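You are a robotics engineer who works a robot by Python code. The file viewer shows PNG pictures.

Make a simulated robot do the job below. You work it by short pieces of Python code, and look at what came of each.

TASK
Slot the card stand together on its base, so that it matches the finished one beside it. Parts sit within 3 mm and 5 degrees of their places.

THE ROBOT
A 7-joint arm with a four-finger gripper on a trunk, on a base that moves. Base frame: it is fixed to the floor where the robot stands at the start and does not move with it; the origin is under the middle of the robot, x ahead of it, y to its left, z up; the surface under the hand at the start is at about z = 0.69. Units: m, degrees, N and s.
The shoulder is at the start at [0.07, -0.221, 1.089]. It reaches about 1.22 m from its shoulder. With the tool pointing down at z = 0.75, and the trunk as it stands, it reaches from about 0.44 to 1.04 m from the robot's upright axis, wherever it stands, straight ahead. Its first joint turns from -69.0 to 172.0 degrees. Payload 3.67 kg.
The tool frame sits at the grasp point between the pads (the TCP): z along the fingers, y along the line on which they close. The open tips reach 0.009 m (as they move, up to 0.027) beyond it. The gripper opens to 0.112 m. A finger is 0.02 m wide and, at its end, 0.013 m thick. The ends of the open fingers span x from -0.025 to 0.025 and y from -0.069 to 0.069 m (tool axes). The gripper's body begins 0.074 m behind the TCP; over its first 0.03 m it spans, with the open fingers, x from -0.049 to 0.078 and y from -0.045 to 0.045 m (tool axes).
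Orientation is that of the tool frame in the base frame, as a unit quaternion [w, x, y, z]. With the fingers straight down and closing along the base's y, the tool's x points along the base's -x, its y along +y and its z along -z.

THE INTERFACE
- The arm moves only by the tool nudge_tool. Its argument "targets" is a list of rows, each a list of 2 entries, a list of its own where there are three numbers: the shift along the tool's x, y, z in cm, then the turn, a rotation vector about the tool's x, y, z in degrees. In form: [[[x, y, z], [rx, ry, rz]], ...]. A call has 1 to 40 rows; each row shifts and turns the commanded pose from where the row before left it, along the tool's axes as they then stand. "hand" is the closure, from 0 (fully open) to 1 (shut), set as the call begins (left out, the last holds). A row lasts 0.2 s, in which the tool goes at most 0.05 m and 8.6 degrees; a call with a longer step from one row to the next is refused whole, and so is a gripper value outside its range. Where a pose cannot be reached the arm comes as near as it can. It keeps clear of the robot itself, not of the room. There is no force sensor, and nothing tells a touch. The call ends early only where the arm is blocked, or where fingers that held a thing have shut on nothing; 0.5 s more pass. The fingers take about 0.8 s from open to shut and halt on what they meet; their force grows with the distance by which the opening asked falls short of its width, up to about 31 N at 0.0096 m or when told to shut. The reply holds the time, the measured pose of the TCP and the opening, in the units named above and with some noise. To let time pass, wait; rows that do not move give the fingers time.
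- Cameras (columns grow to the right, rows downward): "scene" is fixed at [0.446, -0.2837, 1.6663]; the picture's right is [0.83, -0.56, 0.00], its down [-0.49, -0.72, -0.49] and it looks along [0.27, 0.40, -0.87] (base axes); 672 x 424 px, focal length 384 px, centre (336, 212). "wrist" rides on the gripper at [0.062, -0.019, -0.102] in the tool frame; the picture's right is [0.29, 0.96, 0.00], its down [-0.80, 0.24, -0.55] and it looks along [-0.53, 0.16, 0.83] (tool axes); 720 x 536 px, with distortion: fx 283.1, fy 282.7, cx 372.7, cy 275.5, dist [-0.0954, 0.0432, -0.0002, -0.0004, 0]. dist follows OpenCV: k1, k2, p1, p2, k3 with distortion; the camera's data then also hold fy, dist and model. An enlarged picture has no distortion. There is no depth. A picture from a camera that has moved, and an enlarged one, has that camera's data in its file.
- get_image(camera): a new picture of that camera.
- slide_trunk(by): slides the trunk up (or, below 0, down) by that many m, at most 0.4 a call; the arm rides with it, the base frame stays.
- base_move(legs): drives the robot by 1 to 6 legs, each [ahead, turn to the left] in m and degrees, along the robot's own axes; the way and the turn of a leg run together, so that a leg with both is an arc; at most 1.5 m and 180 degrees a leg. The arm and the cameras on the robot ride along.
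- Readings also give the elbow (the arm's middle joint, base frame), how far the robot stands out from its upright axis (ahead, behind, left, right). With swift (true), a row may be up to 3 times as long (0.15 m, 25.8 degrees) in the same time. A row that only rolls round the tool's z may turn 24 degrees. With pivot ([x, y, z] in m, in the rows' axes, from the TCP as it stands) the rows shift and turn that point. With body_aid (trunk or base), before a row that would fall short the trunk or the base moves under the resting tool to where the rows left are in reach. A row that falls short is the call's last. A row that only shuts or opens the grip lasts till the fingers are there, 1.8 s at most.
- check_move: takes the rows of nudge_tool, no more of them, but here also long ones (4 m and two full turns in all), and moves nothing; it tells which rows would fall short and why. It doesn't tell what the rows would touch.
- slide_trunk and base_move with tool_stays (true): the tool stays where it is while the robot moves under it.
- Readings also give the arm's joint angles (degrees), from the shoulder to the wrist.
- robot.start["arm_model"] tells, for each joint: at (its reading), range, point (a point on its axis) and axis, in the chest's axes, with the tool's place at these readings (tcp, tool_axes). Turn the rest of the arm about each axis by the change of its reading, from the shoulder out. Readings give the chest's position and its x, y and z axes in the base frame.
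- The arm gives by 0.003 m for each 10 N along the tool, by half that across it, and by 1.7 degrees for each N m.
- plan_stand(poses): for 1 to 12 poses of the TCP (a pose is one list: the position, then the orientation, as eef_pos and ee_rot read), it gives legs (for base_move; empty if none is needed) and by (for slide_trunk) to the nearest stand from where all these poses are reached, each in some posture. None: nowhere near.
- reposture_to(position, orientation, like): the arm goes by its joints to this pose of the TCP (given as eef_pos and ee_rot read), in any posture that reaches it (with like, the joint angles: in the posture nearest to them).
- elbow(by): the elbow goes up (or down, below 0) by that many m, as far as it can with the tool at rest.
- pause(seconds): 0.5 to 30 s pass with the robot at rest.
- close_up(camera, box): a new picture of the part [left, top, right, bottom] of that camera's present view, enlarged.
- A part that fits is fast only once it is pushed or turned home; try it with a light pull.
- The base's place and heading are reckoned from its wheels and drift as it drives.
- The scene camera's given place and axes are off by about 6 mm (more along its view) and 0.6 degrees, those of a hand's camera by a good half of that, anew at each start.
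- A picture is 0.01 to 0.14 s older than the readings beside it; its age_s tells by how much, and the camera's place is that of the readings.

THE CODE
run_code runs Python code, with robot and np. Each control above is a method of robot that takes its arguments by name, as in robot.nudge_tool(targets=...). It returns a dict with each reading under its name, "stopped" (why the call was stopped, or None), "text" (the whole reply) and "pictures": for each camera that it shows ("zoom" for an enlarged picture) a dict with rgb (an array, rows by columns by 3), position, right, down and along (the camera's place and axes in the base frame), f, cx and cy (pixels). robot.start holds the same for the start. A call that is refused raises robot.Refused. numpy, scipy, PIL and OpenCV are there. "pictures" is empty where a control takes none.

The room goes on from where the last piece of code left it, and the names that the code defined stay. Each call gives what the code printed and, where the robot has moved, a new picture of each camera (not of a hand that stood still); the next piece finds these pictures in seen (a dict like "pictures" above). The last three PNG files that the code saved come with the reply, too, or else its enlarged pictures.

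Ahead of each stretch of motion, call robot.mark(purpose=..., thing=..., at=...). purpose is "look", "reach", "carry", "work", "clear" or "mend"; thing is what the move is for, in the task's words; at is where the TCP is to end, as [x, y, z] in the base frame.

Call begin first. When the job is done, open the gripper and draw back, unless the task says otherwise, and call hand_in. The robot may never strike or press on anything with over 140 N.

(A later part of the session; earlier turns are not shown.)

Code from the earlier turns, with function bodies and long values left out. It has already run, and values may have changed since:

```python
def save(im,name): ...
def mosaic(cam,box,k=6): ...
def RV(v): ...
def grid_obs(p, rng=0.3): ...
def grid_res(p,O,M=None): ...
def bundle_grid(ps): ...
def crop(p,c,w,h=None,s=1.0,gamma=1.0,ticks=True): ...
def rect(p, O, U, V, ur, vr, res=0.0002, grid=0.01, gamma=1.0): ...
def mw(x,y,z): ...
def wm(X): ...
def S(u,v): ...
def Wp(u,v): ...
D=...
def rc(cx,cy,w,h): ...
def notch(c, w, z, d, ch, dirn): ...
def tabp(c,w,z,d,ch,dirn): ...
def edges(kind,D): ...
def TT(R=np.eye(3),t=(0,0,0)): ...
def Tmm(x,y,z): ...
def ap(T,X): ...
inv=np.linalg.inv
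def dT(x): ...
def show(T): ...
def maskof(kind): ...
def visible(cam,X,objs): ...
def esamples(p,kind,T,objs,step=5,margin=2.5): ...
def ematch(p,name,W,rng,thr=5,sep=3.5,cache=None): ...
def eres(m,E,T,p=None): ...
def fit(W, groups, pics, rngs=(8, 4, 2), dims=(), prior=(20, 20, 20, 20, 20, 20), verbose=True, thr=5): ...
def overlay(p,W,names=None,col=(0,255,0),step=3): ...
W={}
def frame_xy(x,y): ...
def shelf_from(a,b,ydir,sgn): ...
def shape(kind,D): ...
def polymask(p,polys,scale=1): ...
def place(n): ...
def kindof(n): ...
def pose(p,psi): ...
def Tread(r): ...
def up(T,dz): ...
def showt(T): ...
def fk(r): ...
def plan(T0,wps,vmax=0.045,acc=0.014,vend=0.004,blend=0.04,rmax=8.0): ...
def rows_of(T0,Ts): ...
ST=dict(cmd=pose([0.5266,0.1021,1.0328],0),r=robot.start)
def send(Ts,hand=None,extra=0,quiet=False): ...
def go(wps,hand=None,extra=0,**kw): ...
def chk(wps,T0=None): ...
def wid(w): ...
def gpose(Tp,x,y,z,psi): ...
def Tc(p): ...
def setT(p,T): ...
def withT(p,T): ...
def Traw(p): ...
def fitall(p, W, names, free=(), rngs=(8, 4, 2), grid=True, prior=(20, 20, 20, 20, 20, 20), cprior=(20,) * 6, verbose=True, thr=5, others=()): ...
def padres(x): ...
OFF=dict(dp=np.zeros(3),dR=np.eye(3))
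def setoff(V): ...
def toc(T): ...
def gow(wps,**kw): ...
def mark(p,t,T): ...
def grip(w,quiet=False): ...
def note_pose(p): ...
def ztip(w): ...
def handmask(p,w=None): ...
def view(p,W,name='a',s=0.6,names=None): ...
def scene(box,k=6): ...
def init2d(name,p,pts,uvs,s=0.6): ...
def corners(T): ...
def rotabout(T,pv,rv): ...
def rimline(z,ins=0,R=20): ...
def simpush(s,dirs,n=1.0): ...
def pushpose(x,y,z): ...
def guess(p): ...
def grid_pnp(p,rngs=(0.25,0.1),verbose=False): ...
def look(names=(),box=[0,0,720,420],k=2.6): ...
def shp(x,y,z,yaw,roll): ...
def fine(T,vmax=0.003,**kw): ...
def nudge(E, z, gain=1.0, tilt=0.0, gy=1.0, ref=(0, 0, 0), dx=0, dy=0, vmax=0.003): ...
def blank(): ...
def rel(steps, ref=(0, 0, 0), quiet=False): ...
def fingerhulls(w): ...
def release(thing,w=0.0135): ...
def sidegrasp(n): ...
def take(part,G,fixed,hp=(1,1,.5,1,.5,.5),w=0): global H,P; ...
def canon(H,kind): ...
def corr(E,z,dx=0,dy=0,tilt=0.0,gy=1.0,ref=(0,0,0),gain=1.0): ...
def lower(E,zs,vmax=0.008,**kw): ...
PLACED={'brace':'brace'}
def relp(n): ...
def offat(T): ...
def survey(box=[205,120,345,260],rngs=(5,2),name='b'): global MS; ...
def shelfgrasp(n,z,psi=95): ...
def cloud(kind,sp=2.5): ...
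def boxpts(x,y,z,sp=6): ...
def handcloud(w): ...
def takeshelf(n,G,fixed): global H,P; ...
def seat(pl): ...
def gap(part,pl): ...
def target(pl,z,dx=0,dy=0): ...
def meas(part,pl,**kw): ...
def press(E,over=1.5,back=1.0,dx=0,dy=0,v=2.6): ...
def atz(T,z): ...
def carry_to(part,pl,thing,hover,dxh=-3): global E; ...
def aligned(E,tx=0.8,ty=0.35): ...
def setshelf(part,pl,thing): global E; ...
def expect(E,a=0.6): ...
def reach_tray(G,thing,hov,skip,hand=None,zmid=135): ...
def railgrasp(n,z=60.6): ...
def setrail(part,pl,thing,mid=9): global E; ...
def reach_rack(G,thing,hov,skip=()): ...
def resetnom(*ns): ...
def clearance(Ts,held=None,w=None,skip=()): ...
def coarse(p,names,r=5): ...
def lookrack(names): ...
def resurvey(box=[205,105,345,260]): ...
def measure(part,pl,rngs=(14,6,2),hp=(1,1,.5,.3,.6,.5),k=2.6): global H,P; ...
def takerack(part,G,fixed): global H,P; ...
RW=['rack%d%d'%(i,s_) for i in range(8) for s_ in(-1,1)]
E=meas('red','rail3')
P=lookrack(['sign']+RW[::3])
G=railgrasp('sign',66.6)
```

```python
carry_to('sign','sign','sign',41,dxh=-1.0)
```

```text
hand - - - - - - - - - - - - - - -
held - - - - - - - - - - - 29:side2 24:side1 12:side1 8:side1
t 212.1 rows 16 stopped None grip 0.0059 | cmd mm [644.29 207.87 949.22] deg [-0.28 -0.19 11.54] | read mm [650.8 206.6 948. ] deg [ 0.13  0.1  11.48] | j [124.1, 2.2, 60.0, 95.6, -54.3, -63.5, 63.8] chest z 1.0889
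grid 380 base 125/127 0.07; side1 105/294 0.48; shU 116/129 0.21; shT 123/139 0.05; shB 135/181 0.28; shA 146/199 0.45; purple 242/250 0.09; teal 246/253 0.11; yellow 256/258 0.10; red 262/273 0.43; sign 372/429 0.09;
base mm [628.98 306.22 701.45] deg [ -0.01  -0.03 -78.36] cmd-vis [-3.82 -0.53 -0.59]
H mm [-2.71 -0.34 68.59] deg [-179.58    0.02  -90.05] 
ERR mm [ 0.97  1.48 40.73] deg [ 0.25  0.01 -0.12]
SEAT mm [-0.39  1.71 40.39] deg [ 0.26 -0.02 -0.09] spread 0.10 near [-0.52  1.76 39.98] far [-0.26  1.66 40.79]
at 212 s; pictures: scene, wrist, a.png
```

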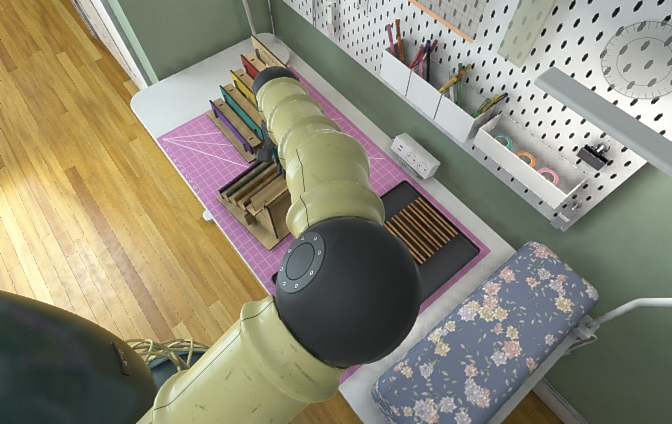

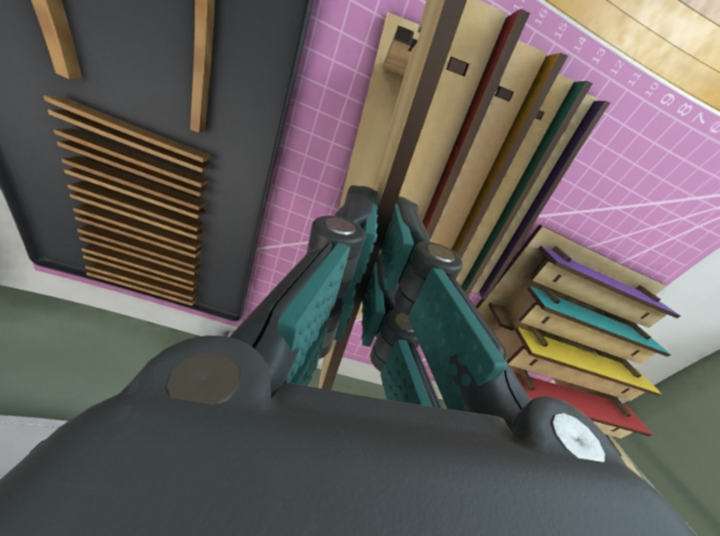

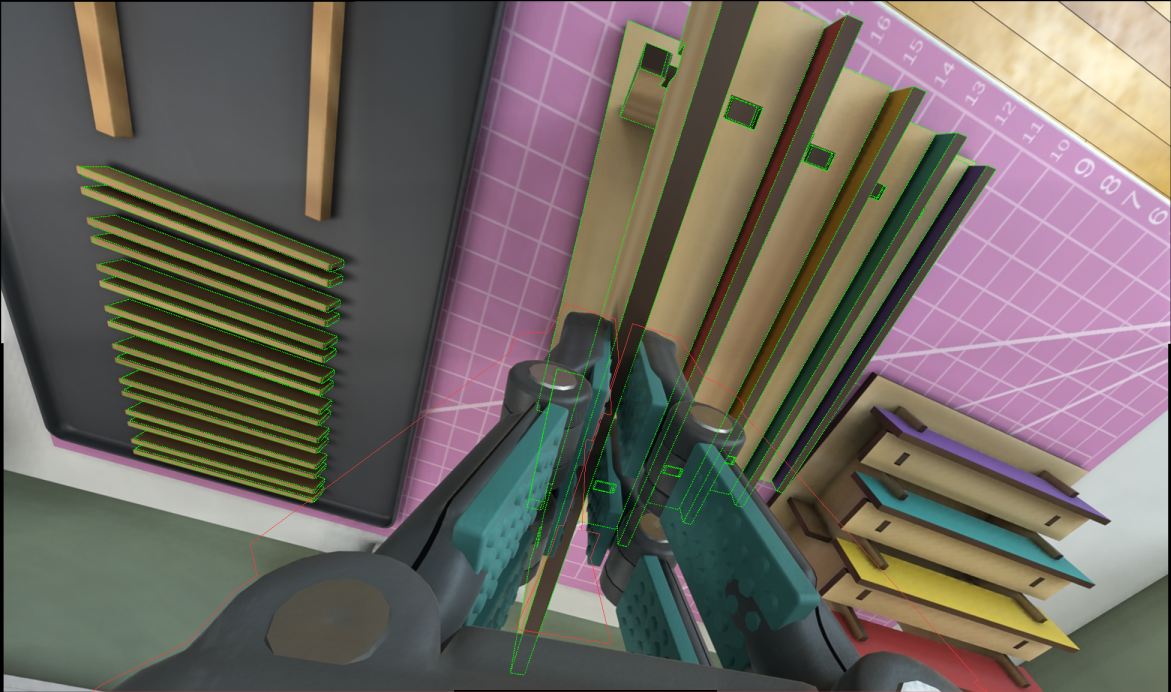

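```python
z=guess(mosaic('wrist',[370,0,490,90],6))
a=(255*(z['rgb']/255.)**0.6).astype(np.uint8); z2=dict(z); z2['rgb']=a
save(np.hstack([a,overlay(z2,W)]),'a'); blank()
for n in ['side1','side2']: print(n, show(inv(W['base'][1]@place(PLACED[n]))@W[n][1]))
print(PLACED)
```

```text
side1 mm [ 1.31 -0.27  0.35] deg [ 0.04 -0.    0.06]
side2 mm [ 1.4  -0.07  0.35] deg [0.09 0.   0.09]
{'brace': 'brace', 'side1': 'sideR', 'side2': 'sideL', 'shU': 'shelf0', 'shT': 'shelf1', 'shB': 'shelf2', 'shA': 'shelf3', 'purple': 'rail0', 'teal': 'rail1', 'yellow': 'rail2', 'red': 'rail3'}
at 212 s; pictures: none, as the robot has not moved
```

```python
save(np.hstack([a,overlay(z2,W)]),'b'); print(a.shape)
```

```text
(592, 781, 3)
at 212 s; pictures: b.png
```

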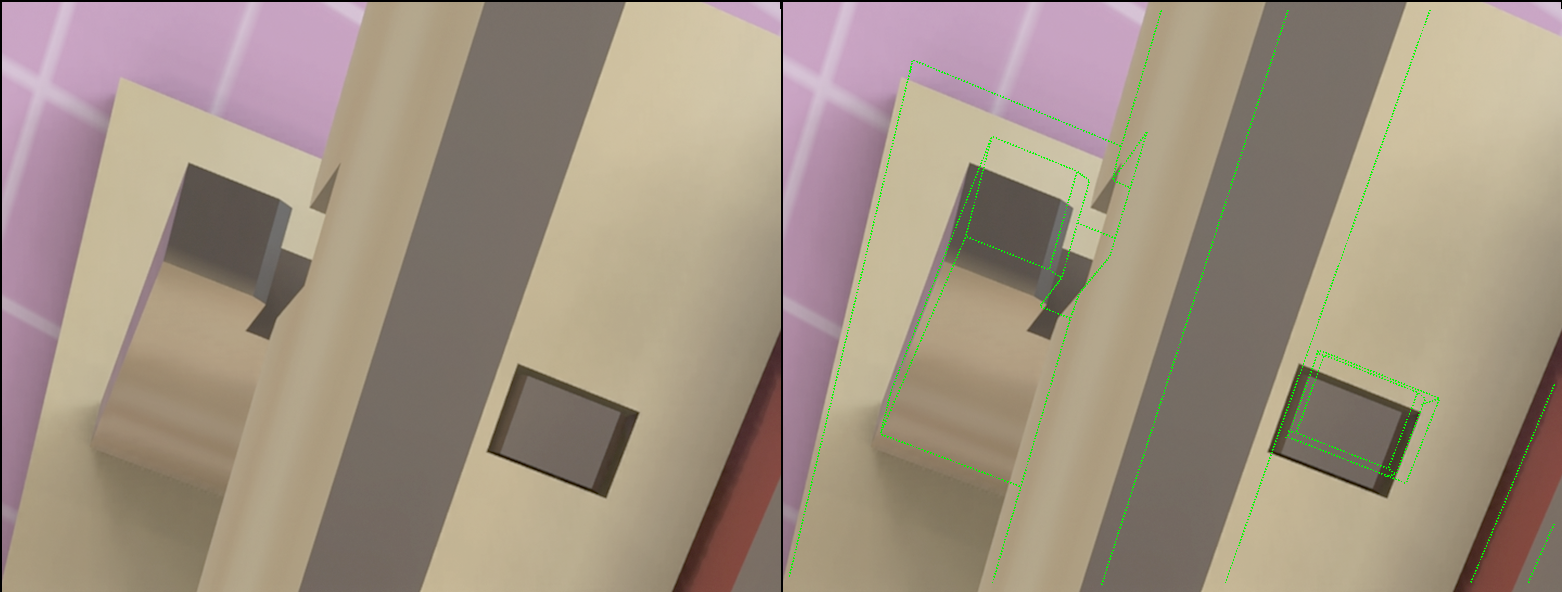

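```python
def zoomov(box,k=6,name='b',gamma=0.6):
    z=mosaic('wrist',box,k)
    for kk in ['position','right','down','along']: z[kk]=P[kk]
    a=(255*(z['rgb']/255.)**gamma).astype(np.uint8); z2=dict(z); z2['rgb']=a
    save(np.hstack([a,overlay(z2,W)]),name); return z
z=zoomov([370,0,490,90])
```

```text
at 212 s; pictures: b.png
```

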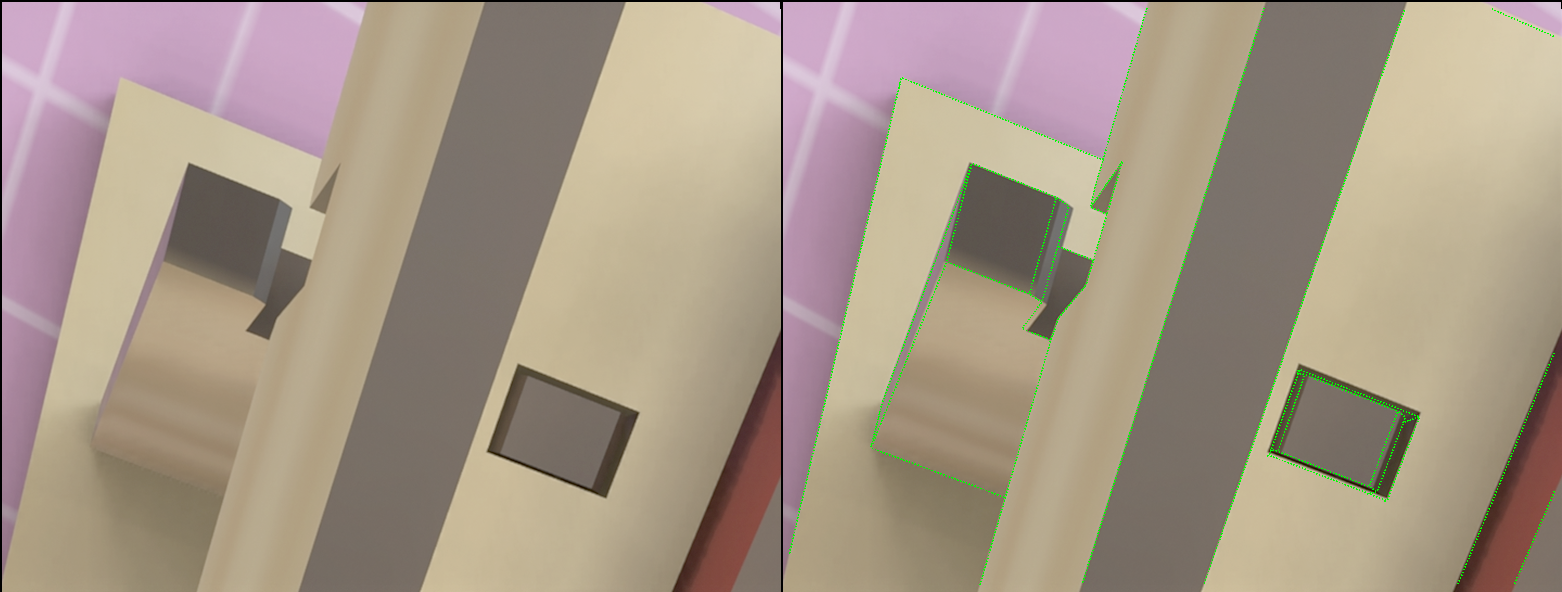

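```python
lower(expect(E,0.5),[36,19],dx=0,dy=0.2,gy=1,vmax=0.007); E=meas('sign','sign'); print(aligned(E,0.9,0.7)); z=zoomov([370,0,520,100],5)
```

```text
expect 9 mm [-0.52  1.1  40.52] deg [ 0.26 -0.02 -0.01]
t 213.8 rows 6 stopped None grip 0.0059 | cmd mm [643.52 207.17 927.7 ] deg [-0.28 -0.19 11.56] | read mm [648.5 204.1 926.9] deg [ 0.13  0.1  11.59] | j [123.0, 2.1, 59.3, 96.5, -55.8, -62.0, 64.7] chest z 1.0892
grid 342 base 220/221 0.11; side1 107/287 1.77; side2 3/8 0.96; shU 121/123 0.34; shT 128/143 0.11; shB 131/182 0.18; shA 147/197 0.45; purple 253/261 0.06; teal 266/267 0.11; yellow 277/279 0.19; red 284/296 0.36; sign 331/415 0.06;
base mm [628.65 306.1  701.46] deg [  0.01  -0.04 -78.38] cmd-vis [-2.29  1.01 -0.66]
H mm [-2.62 -0.32 68.81] deg [-179.62    0.04  -90.03] 
ERR mm [ 2.64 -0.88 19.04] deg [ 0.21 -0.   -0.04]
SEAT mm [ 1.29 -0.64 18.69] deg [ 0.21 -0.04 -0.01] spread 0.10 near [ 1.27 -0.59 18.36] far [ 1.31 -0.69 19.02]
False
at 214 s; pictures: scene, wrist, b.png
```

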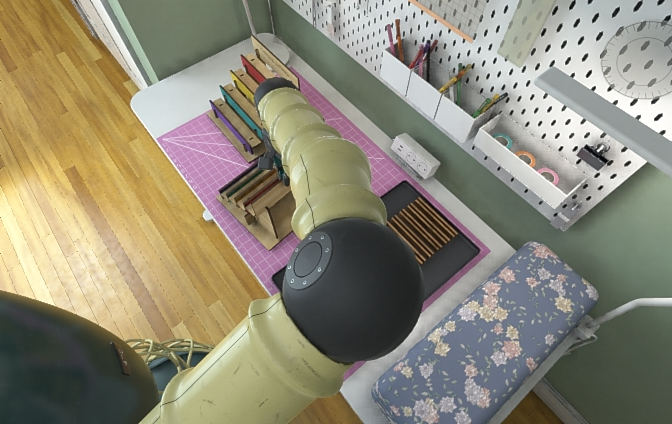

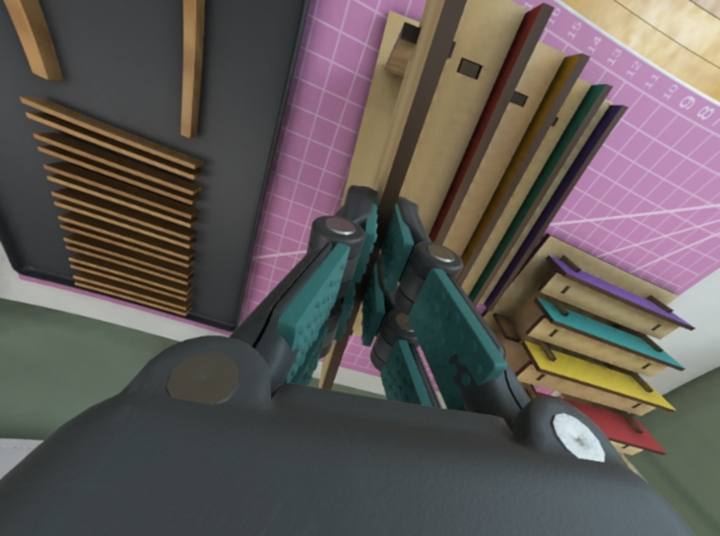

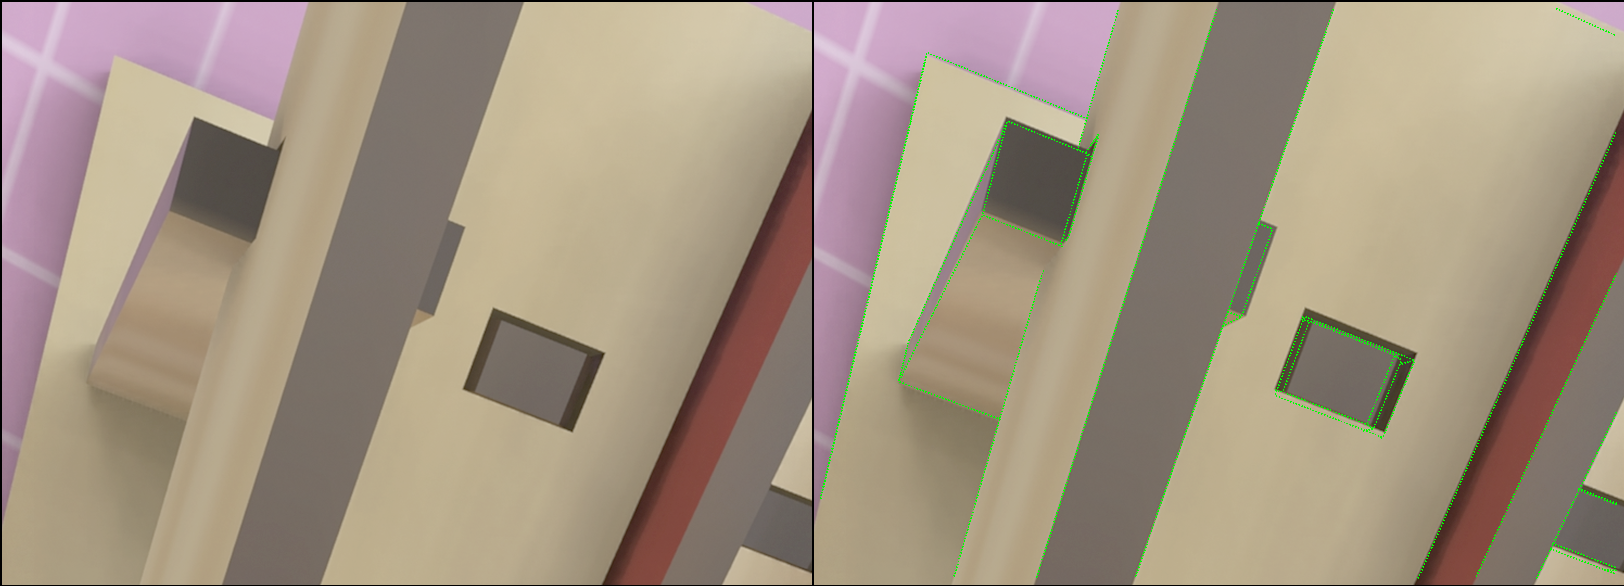

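```python
rel([(-0.6,0.3,-0.5),(-1.05,0.5,-1.1)]); E=meas('sign','sign'); print(aligned(E,0.9,0.7)); z=zoomov([370,0,520,100],5)
```

```text
t 214.5 rows 2 stopped None grip 0.0059 | cmd mm [643.8 208.3 926.6] deg [-0.28 -0.19 11.56] | read mm [648.6 206.1 924.9] deg [ 0.13  0.1  11.59] | j [122.8, 1.8, 59.2, 96.2, -55.7, -61.9, 64.7] chest z 1.0892
grid 340 base 127/129 0.07; side1 93/307 0.38; shU 121/124 0.30; shT 131/144 0.10; shB 130/184 0.20; shA 148/195 0.44; purple 253/262 0.08; teal 269/270 0.11; yellow 277/281 0.15; red 281/285 0.40; sign 362/423 0.05;
base mm [629.2  306.23 701.45] deg [  0.01  -0.04 -78.37] cmd-vis [-2.92  0.19  0.04]
H mm [-2.68 -0.31 68.91] deg [-179.68    0.05  -90.04] 
ERR mm [ 0.92 -0.19 17.14] deg [ 0.1  -0.02 -0.05]
SEAT mm [-0.42  0.05 16.79] deg [ 0.1  -0.06 -0.02] spread 0.10 near [-0.45  0.1  16.63] far [-0.39 -0.   16.95]
True
at 215 s; pictures: scene, wrist, b.png
```

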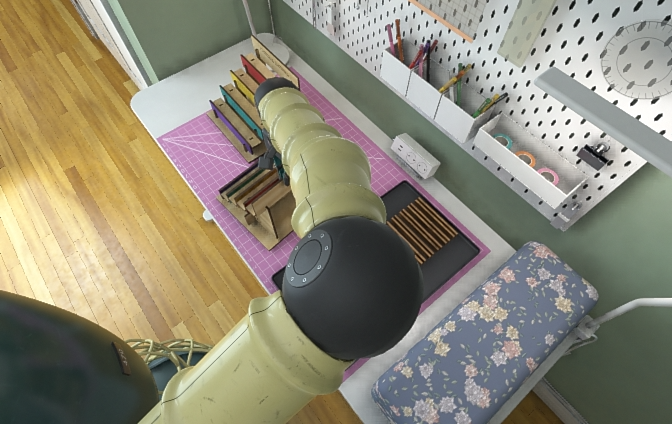

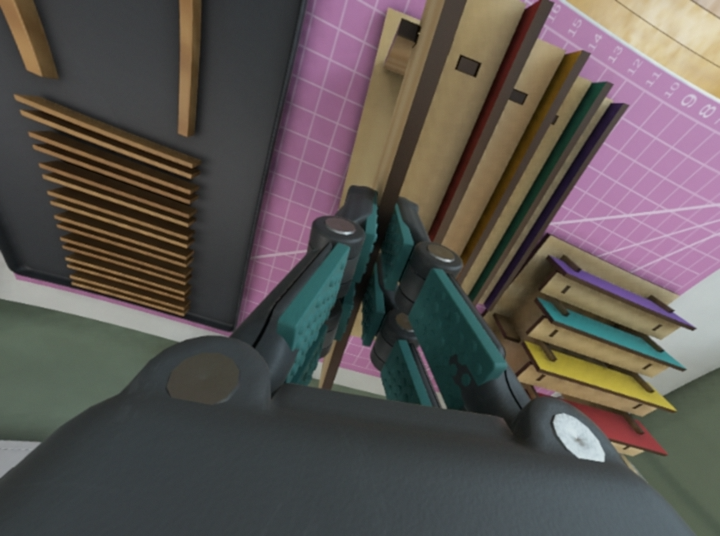

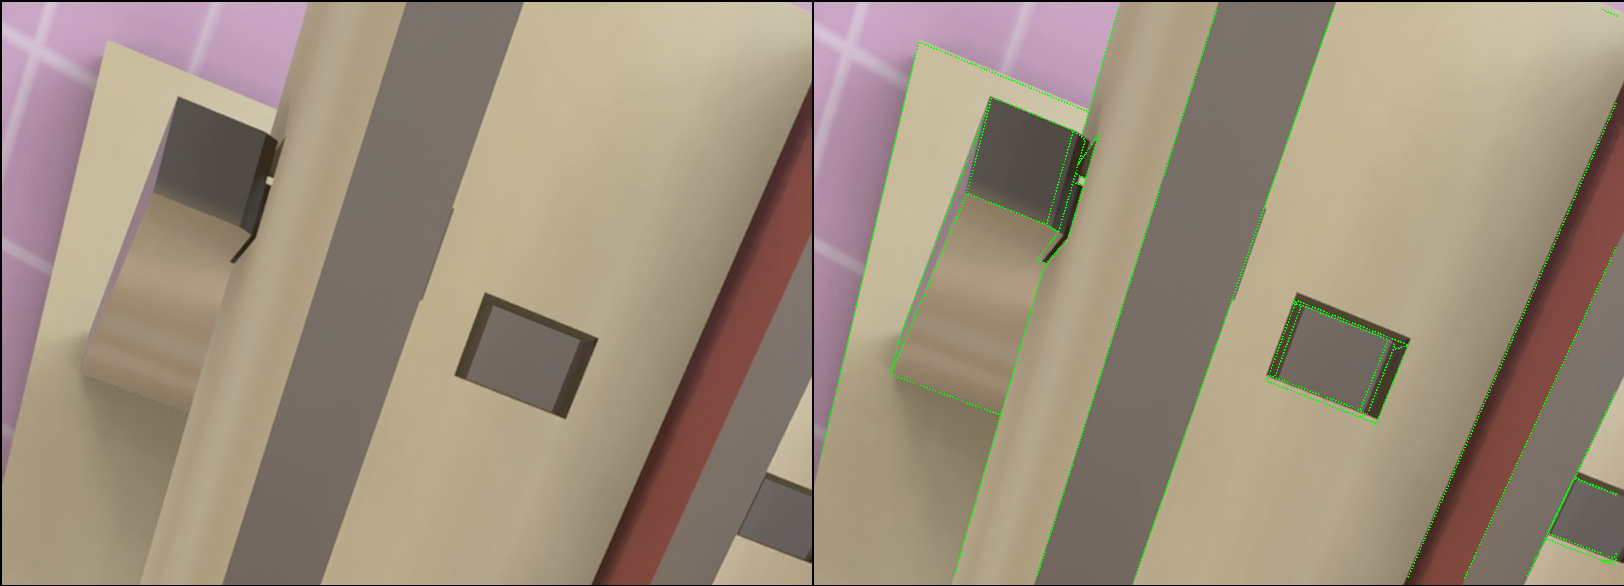

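```python
setrail('sign','sign','sign',mid=12); z=zoomov([370,0,520,100],5); view(P,W)
```

```text
t 215.4 rows 3 stopped None grip 0.0059 | cmd mm [643.81 208.12 921.81] deg [-0.28 -0.19 11.56] | read mm [651.  205.7 921. ] deg [ 0.13  0.1  11.59] | j [122.6, 1.7, 58.9, 96.2, -55.9, -61.5, 64.6] chest z 1.0892
grid 337 base 108/129 0.13; side1 82/326 1.86; side2 3/9 0.65; shU 123/126 0.28; shT 140/144 0.09; shB 137/185 0.07; shA 155/197 0.26; purple 261/266 0.11; teal 272/275 0.11; yellow 280/288 0.13; red 274/282 0.42; sign 325/414 0.05;
base mm [629.56 306.34 701.45] deg [ -0.01  -0.03 -78.32] cmd-vis [-3.75  0.31 -0.22]
H mm [-2.65 -0.26 68.97] deg [-179.72   -0.01  -90.05] 
ERR mm [ 1.29  0.06 12.57] deg [ 0.08  0.08 -0.08]
SEAT mm [-0.06  0.3  12.23] deg [ 0.08  0.05 -0.05] spread 0.10 near [-0.13  0.35 12.09] far [ 0.02  0.25 12.36]
t 216.7 rows 5 stopped None grip 0.0059 | cmd mm [643.81 208.12 908.29] deg [-0.28 -0.19 11.56] | read mm [649.2 206.5 908.9] deg [ 0.02  0.23 11.59] | j [122.1, 1.2, 58.1, 96.2, -56.2, -60.5, 64.8] chest z 1.0893
grid 308 base 108/118 0.40; side1 120/359 0.15; side2 15/27 1.10; shU 128/129 0.32; shT 135/146 0.12; shB 146/191 0.04; shA 179/214 0.19; purple 277/277 0.12; teal 287/287 0.11; yellow 296/304 0.26; red 283/286 0.35; sign 318/387 0.04;
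base mm [629.33 306.23 701.42] deg [ -0.02  -0.03 -78.3 ] cmd-vis [-3.36 -0.09 -1.17]
H mm [-2.5  -0.25 68.99] deg [-179.78   -0.01  -90.07] 
ERR mm [ 0.81 -0.27  0.  ] deg [-0.04  0.02 -0.08]
SEAT mm [-0.52 -0.04 -0.35] deg [-0.04 -0.01 -0.05] spread 0.10 near [-0.61  0.01 -0.28] far [-0.44 -0.08 -0.41]
at 217 s; pictures: scene, wrist, b.png, a.png
```

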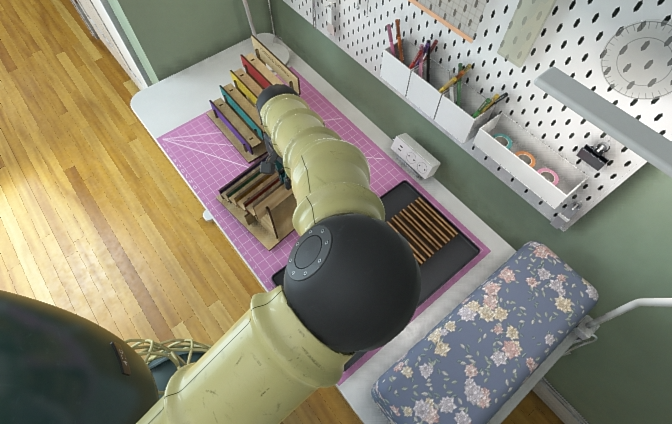

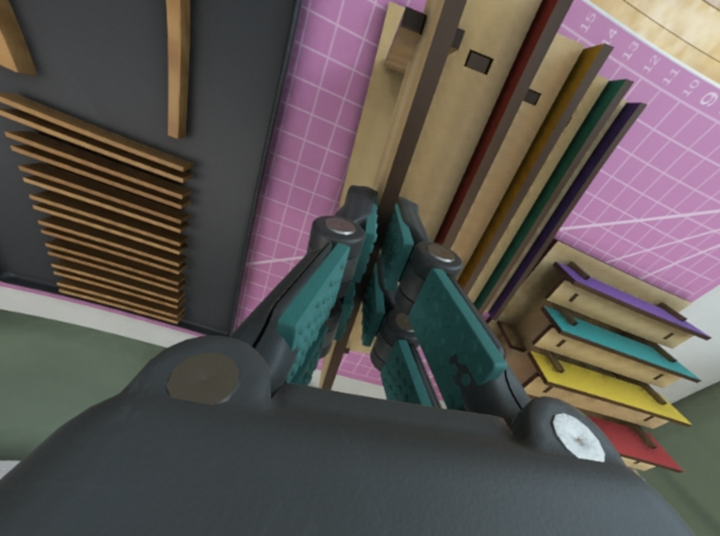

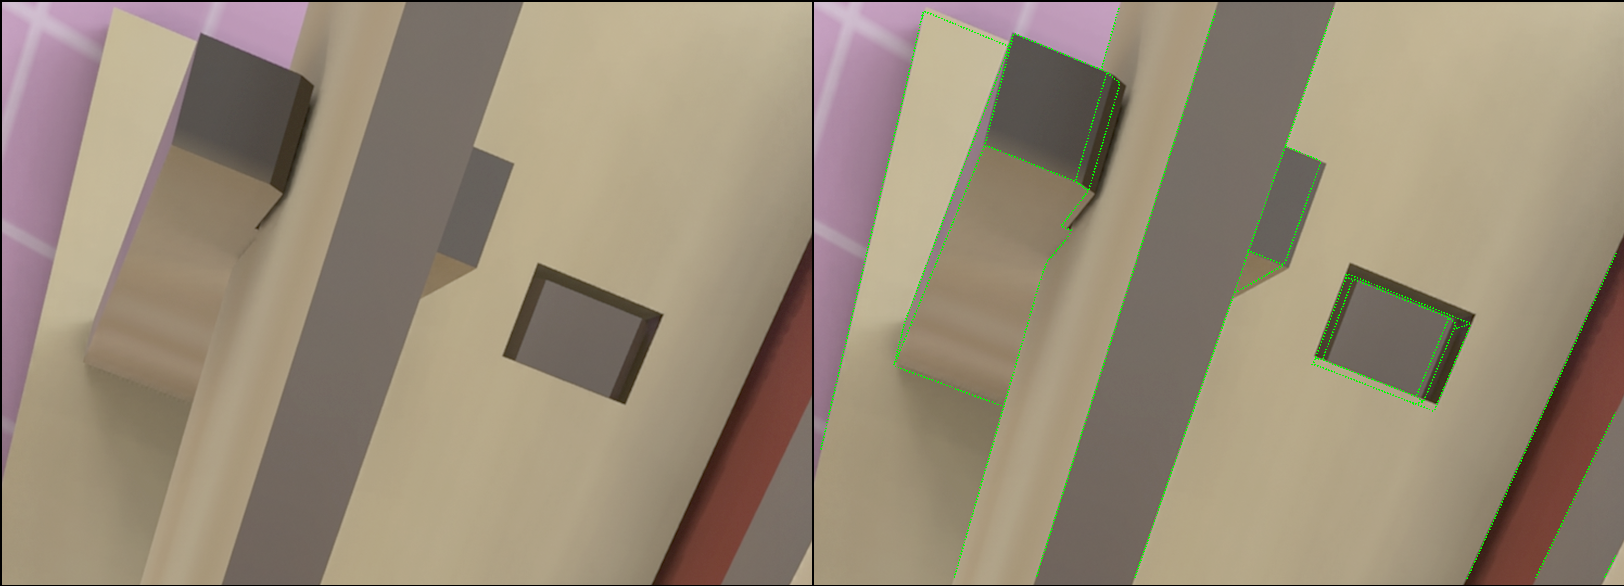

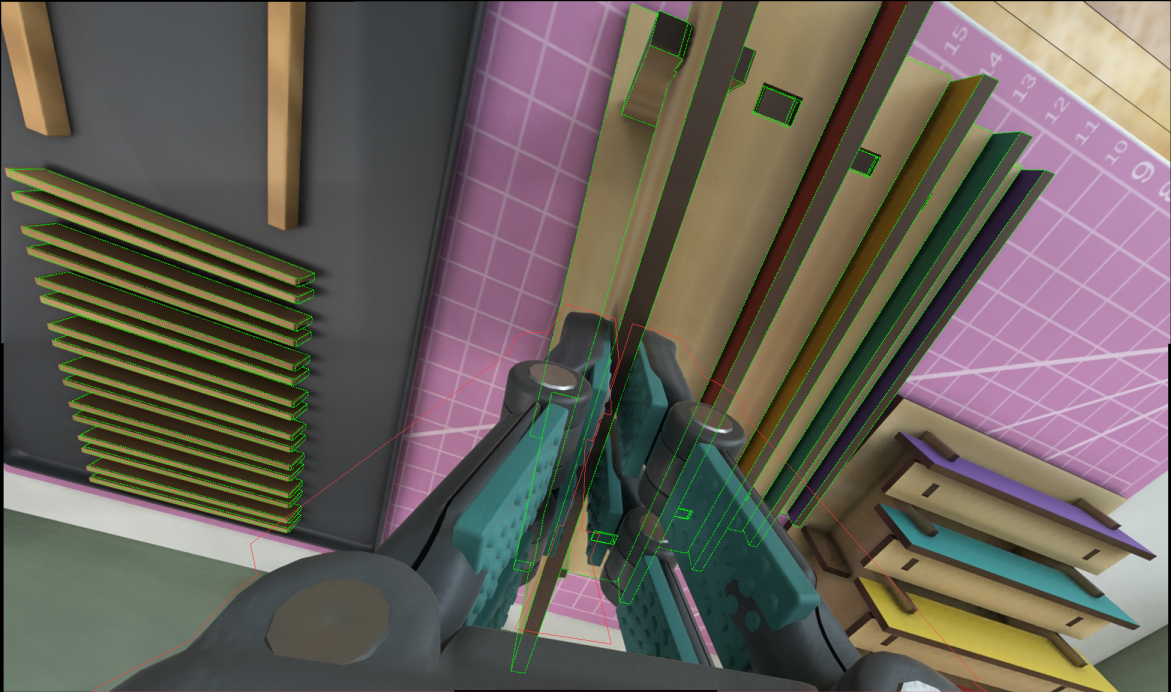

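```python
PLACED['sign']='sign'
print(show(W['red'][1]),show(W['sign'][1]),show(ST['V']))
print({k:v for k,v in D.items()})
```

```text
mm [639.4  257.53 812.12] deg [ -0.02   0.47 -78.35] mm [649.35 208.37 840.46] deg [ -0.06  -0.01 -78.39] mm [647.17 208.2  909.46] deg [-179.98   -0.28 -168.45]
{'t': 6.0, 'tb': 9.0, 'L': np.float64(241.42845883683), 'hy': np.float64(90.43853220806534), 'sw': np.float64(6.564162727717667), 'BX': np.float64(241.52173176539017), 'BY': np.float64(261.47585985001234), 'bs1': np.float64(-60.350484970962384), 'bs2': np.float64(75.38125230307222), 'bsb': np.float64(20.050939525806236), 'bby': np.float64(40.18985726711991), 'bl': np.float64(20.483395069760302), 'bw': np.float64(6.46060022518949), 'shw': np.float64(32.32184092179467), 'hl': np.float64(12.5200289152781), 'hw': np.float64(6.722740576429415), 'rh': 45.0, 'rn': 13.0, 'gh': 63.0, 'gn': 16.0, 'brh': np.float64(50.62835905059449), 'brn': np.float64(25.07701397532527), 'tab': 9.0, 'sx0': np.float64(-105.7786518265827), 'sx1': np.float64(110.60003001160959), 'px': np.float64(48.20656429573446), 'pz': np.float64(34.16095934501878), 'z0': np.float64(34.24943149206287), 'nx': np.float64(-95.71234759565407), 'tx': np.float64(-74.62089105883307), 'tl': np.float64(12.126690602043858), 'th': np.float64(6.022914066071706), 'nd': np.float64(13.050120624064336), 'gx': np.float64(99.14456746545201), 'gz': np.float64(170.98195058428786), 'gd': 16.0, 'ch': np.float64(1.2235203137989432)}
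at 217 s; pictures: none, as the robot has not moved
```

```python
c=ST['cmd'].copy()
A=up(c,0.075); B=c.copy(); B[:3,3]=[0.68,-0.04,0.995]
robot.mark(purpose='clear',thing='sign',at=[round(float(v),4) for v in B[:3,3]])
grip(0.018)
r=go([A,B],hand=0.0,blend=0.035)
print(r['stopped'],r['grip_width'])
```

```text
t 217.5 rows 1 stopped None grip 0.0179 | cmd mm [643.81 208.12 908.29] deg [-0.28 -0.19 11.56] | read mm [650.2 205.5 906.2] deg [ 0.14  0.22 11.59] | j [122.0, 1.2, 58.0, 96.2, -56.2, -60.5, 64.8] chest z 1.0892
t 220.1 rows 11 stopped None grip 0.112 | cmd mm [680. -40. 995.] deg [-0.28 -0.19 11.56] | read mm [685.5 -39.7 993.5] deg [ 0.16  0.44 11.71] | j [129.7, 26.5, 54.1, 106.8, -58.1, -68.1, 50.8] chest z 1.0892
None 0.112
at 220 s; pictures: scene, wrist
```

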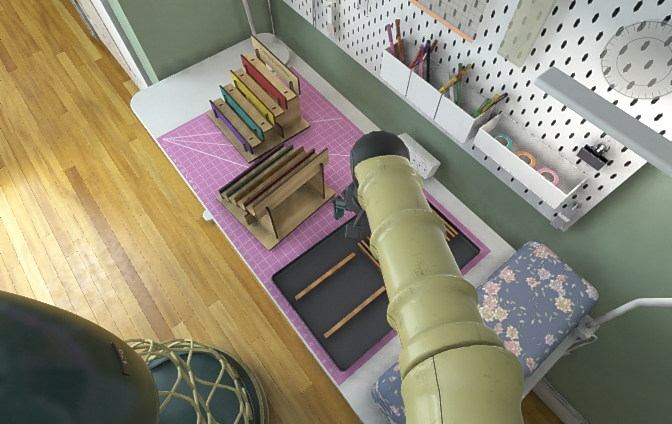

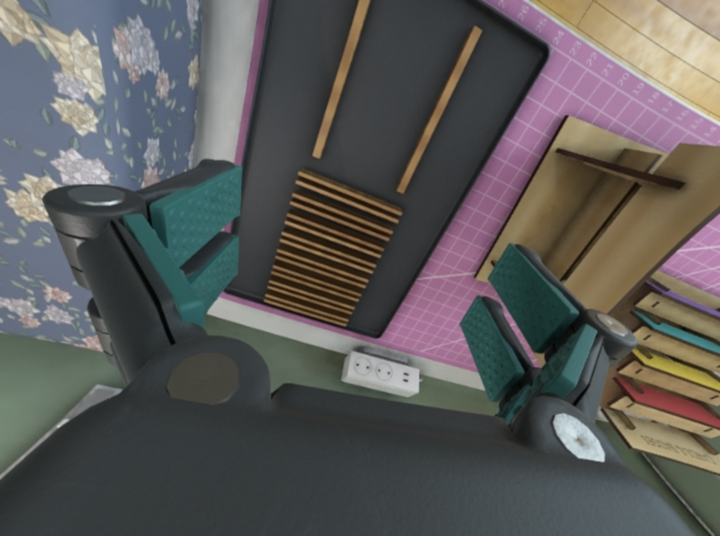

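```python
resurvey([205,125,340,260])
z=robot.close_up(camera='scene',box=[185,25,345,260])['pictures']['zoom']; save(z['rgb'],'b')
z=mosaic('scene',[195,25,345,260],5); save(z['rgb'],'c')
```

```text
base mm [628.93 306.22 701.45] deg [  0.     0.   -78.36]
   brace brace mm [ 0.14 -0.04 -0.  ] deg [0.   0.01 0.12]
   side1 sideR mm [ 1.38 -0.14  0.35] deg [ 0.01  0.01 -0.  ]
   side2 sideL mm [ 1.46 -0.07  0.34] deg [0.04 0.01 0.03]
   shU shelf0 mm [ 0.82  0.01 -0.14] deg [-0.02 -0.01  0.01]
   shT shelf1 mm [ 0.78  0.17 -0.11] deg [-0.01 -0.01  0.08]
   shB shelf2 mm [ 0.98  0.02 -0.18] deg [-0.03 -0.01 -0.01]
   shA shelf3 mm [ 0.46  0.25 -0.04] deg [-0.02 -0.    0.02]
   purple rail0 mm [ 0.77 -0.11 -0.15] deg [-0.02  0.69 -0.01]
   teal rail1 mm [ 0.55 -0.12 -0.09] deg [-0.01  0.68  0.01]
   yellow rail2 mm [ 0.78 -0.06 -0.15] deg [-0.03  0.62 -0.17]
   red rail3 mm [ 0.75 -0.2  -0.12] deg [ 0.01  0.68 -0.02]
   sign sign mm [ 0.78  0.03 -0.21] deg [-0.04  0.26 -0.01]
at 220 s; pictures: b.png, c.png
```

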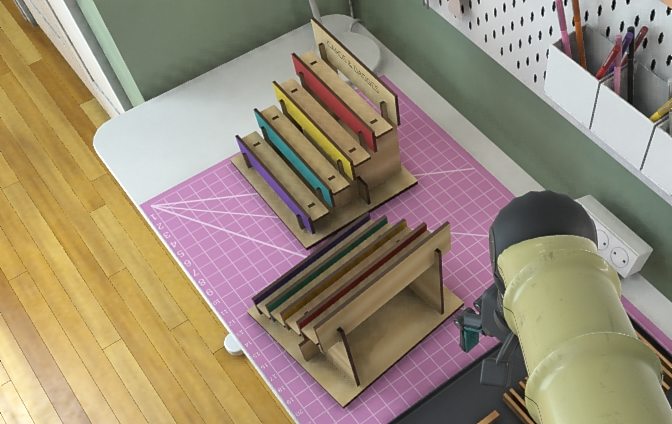

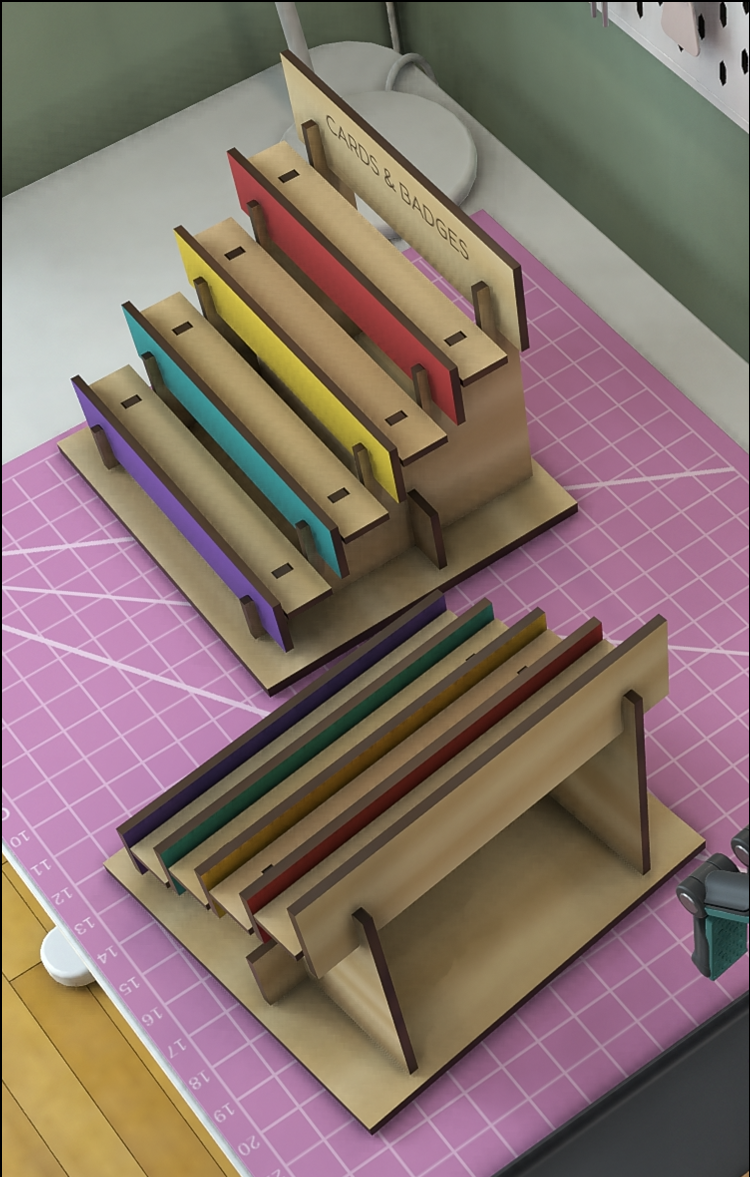

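Request:
hand_in()

```text
Handed in.
```

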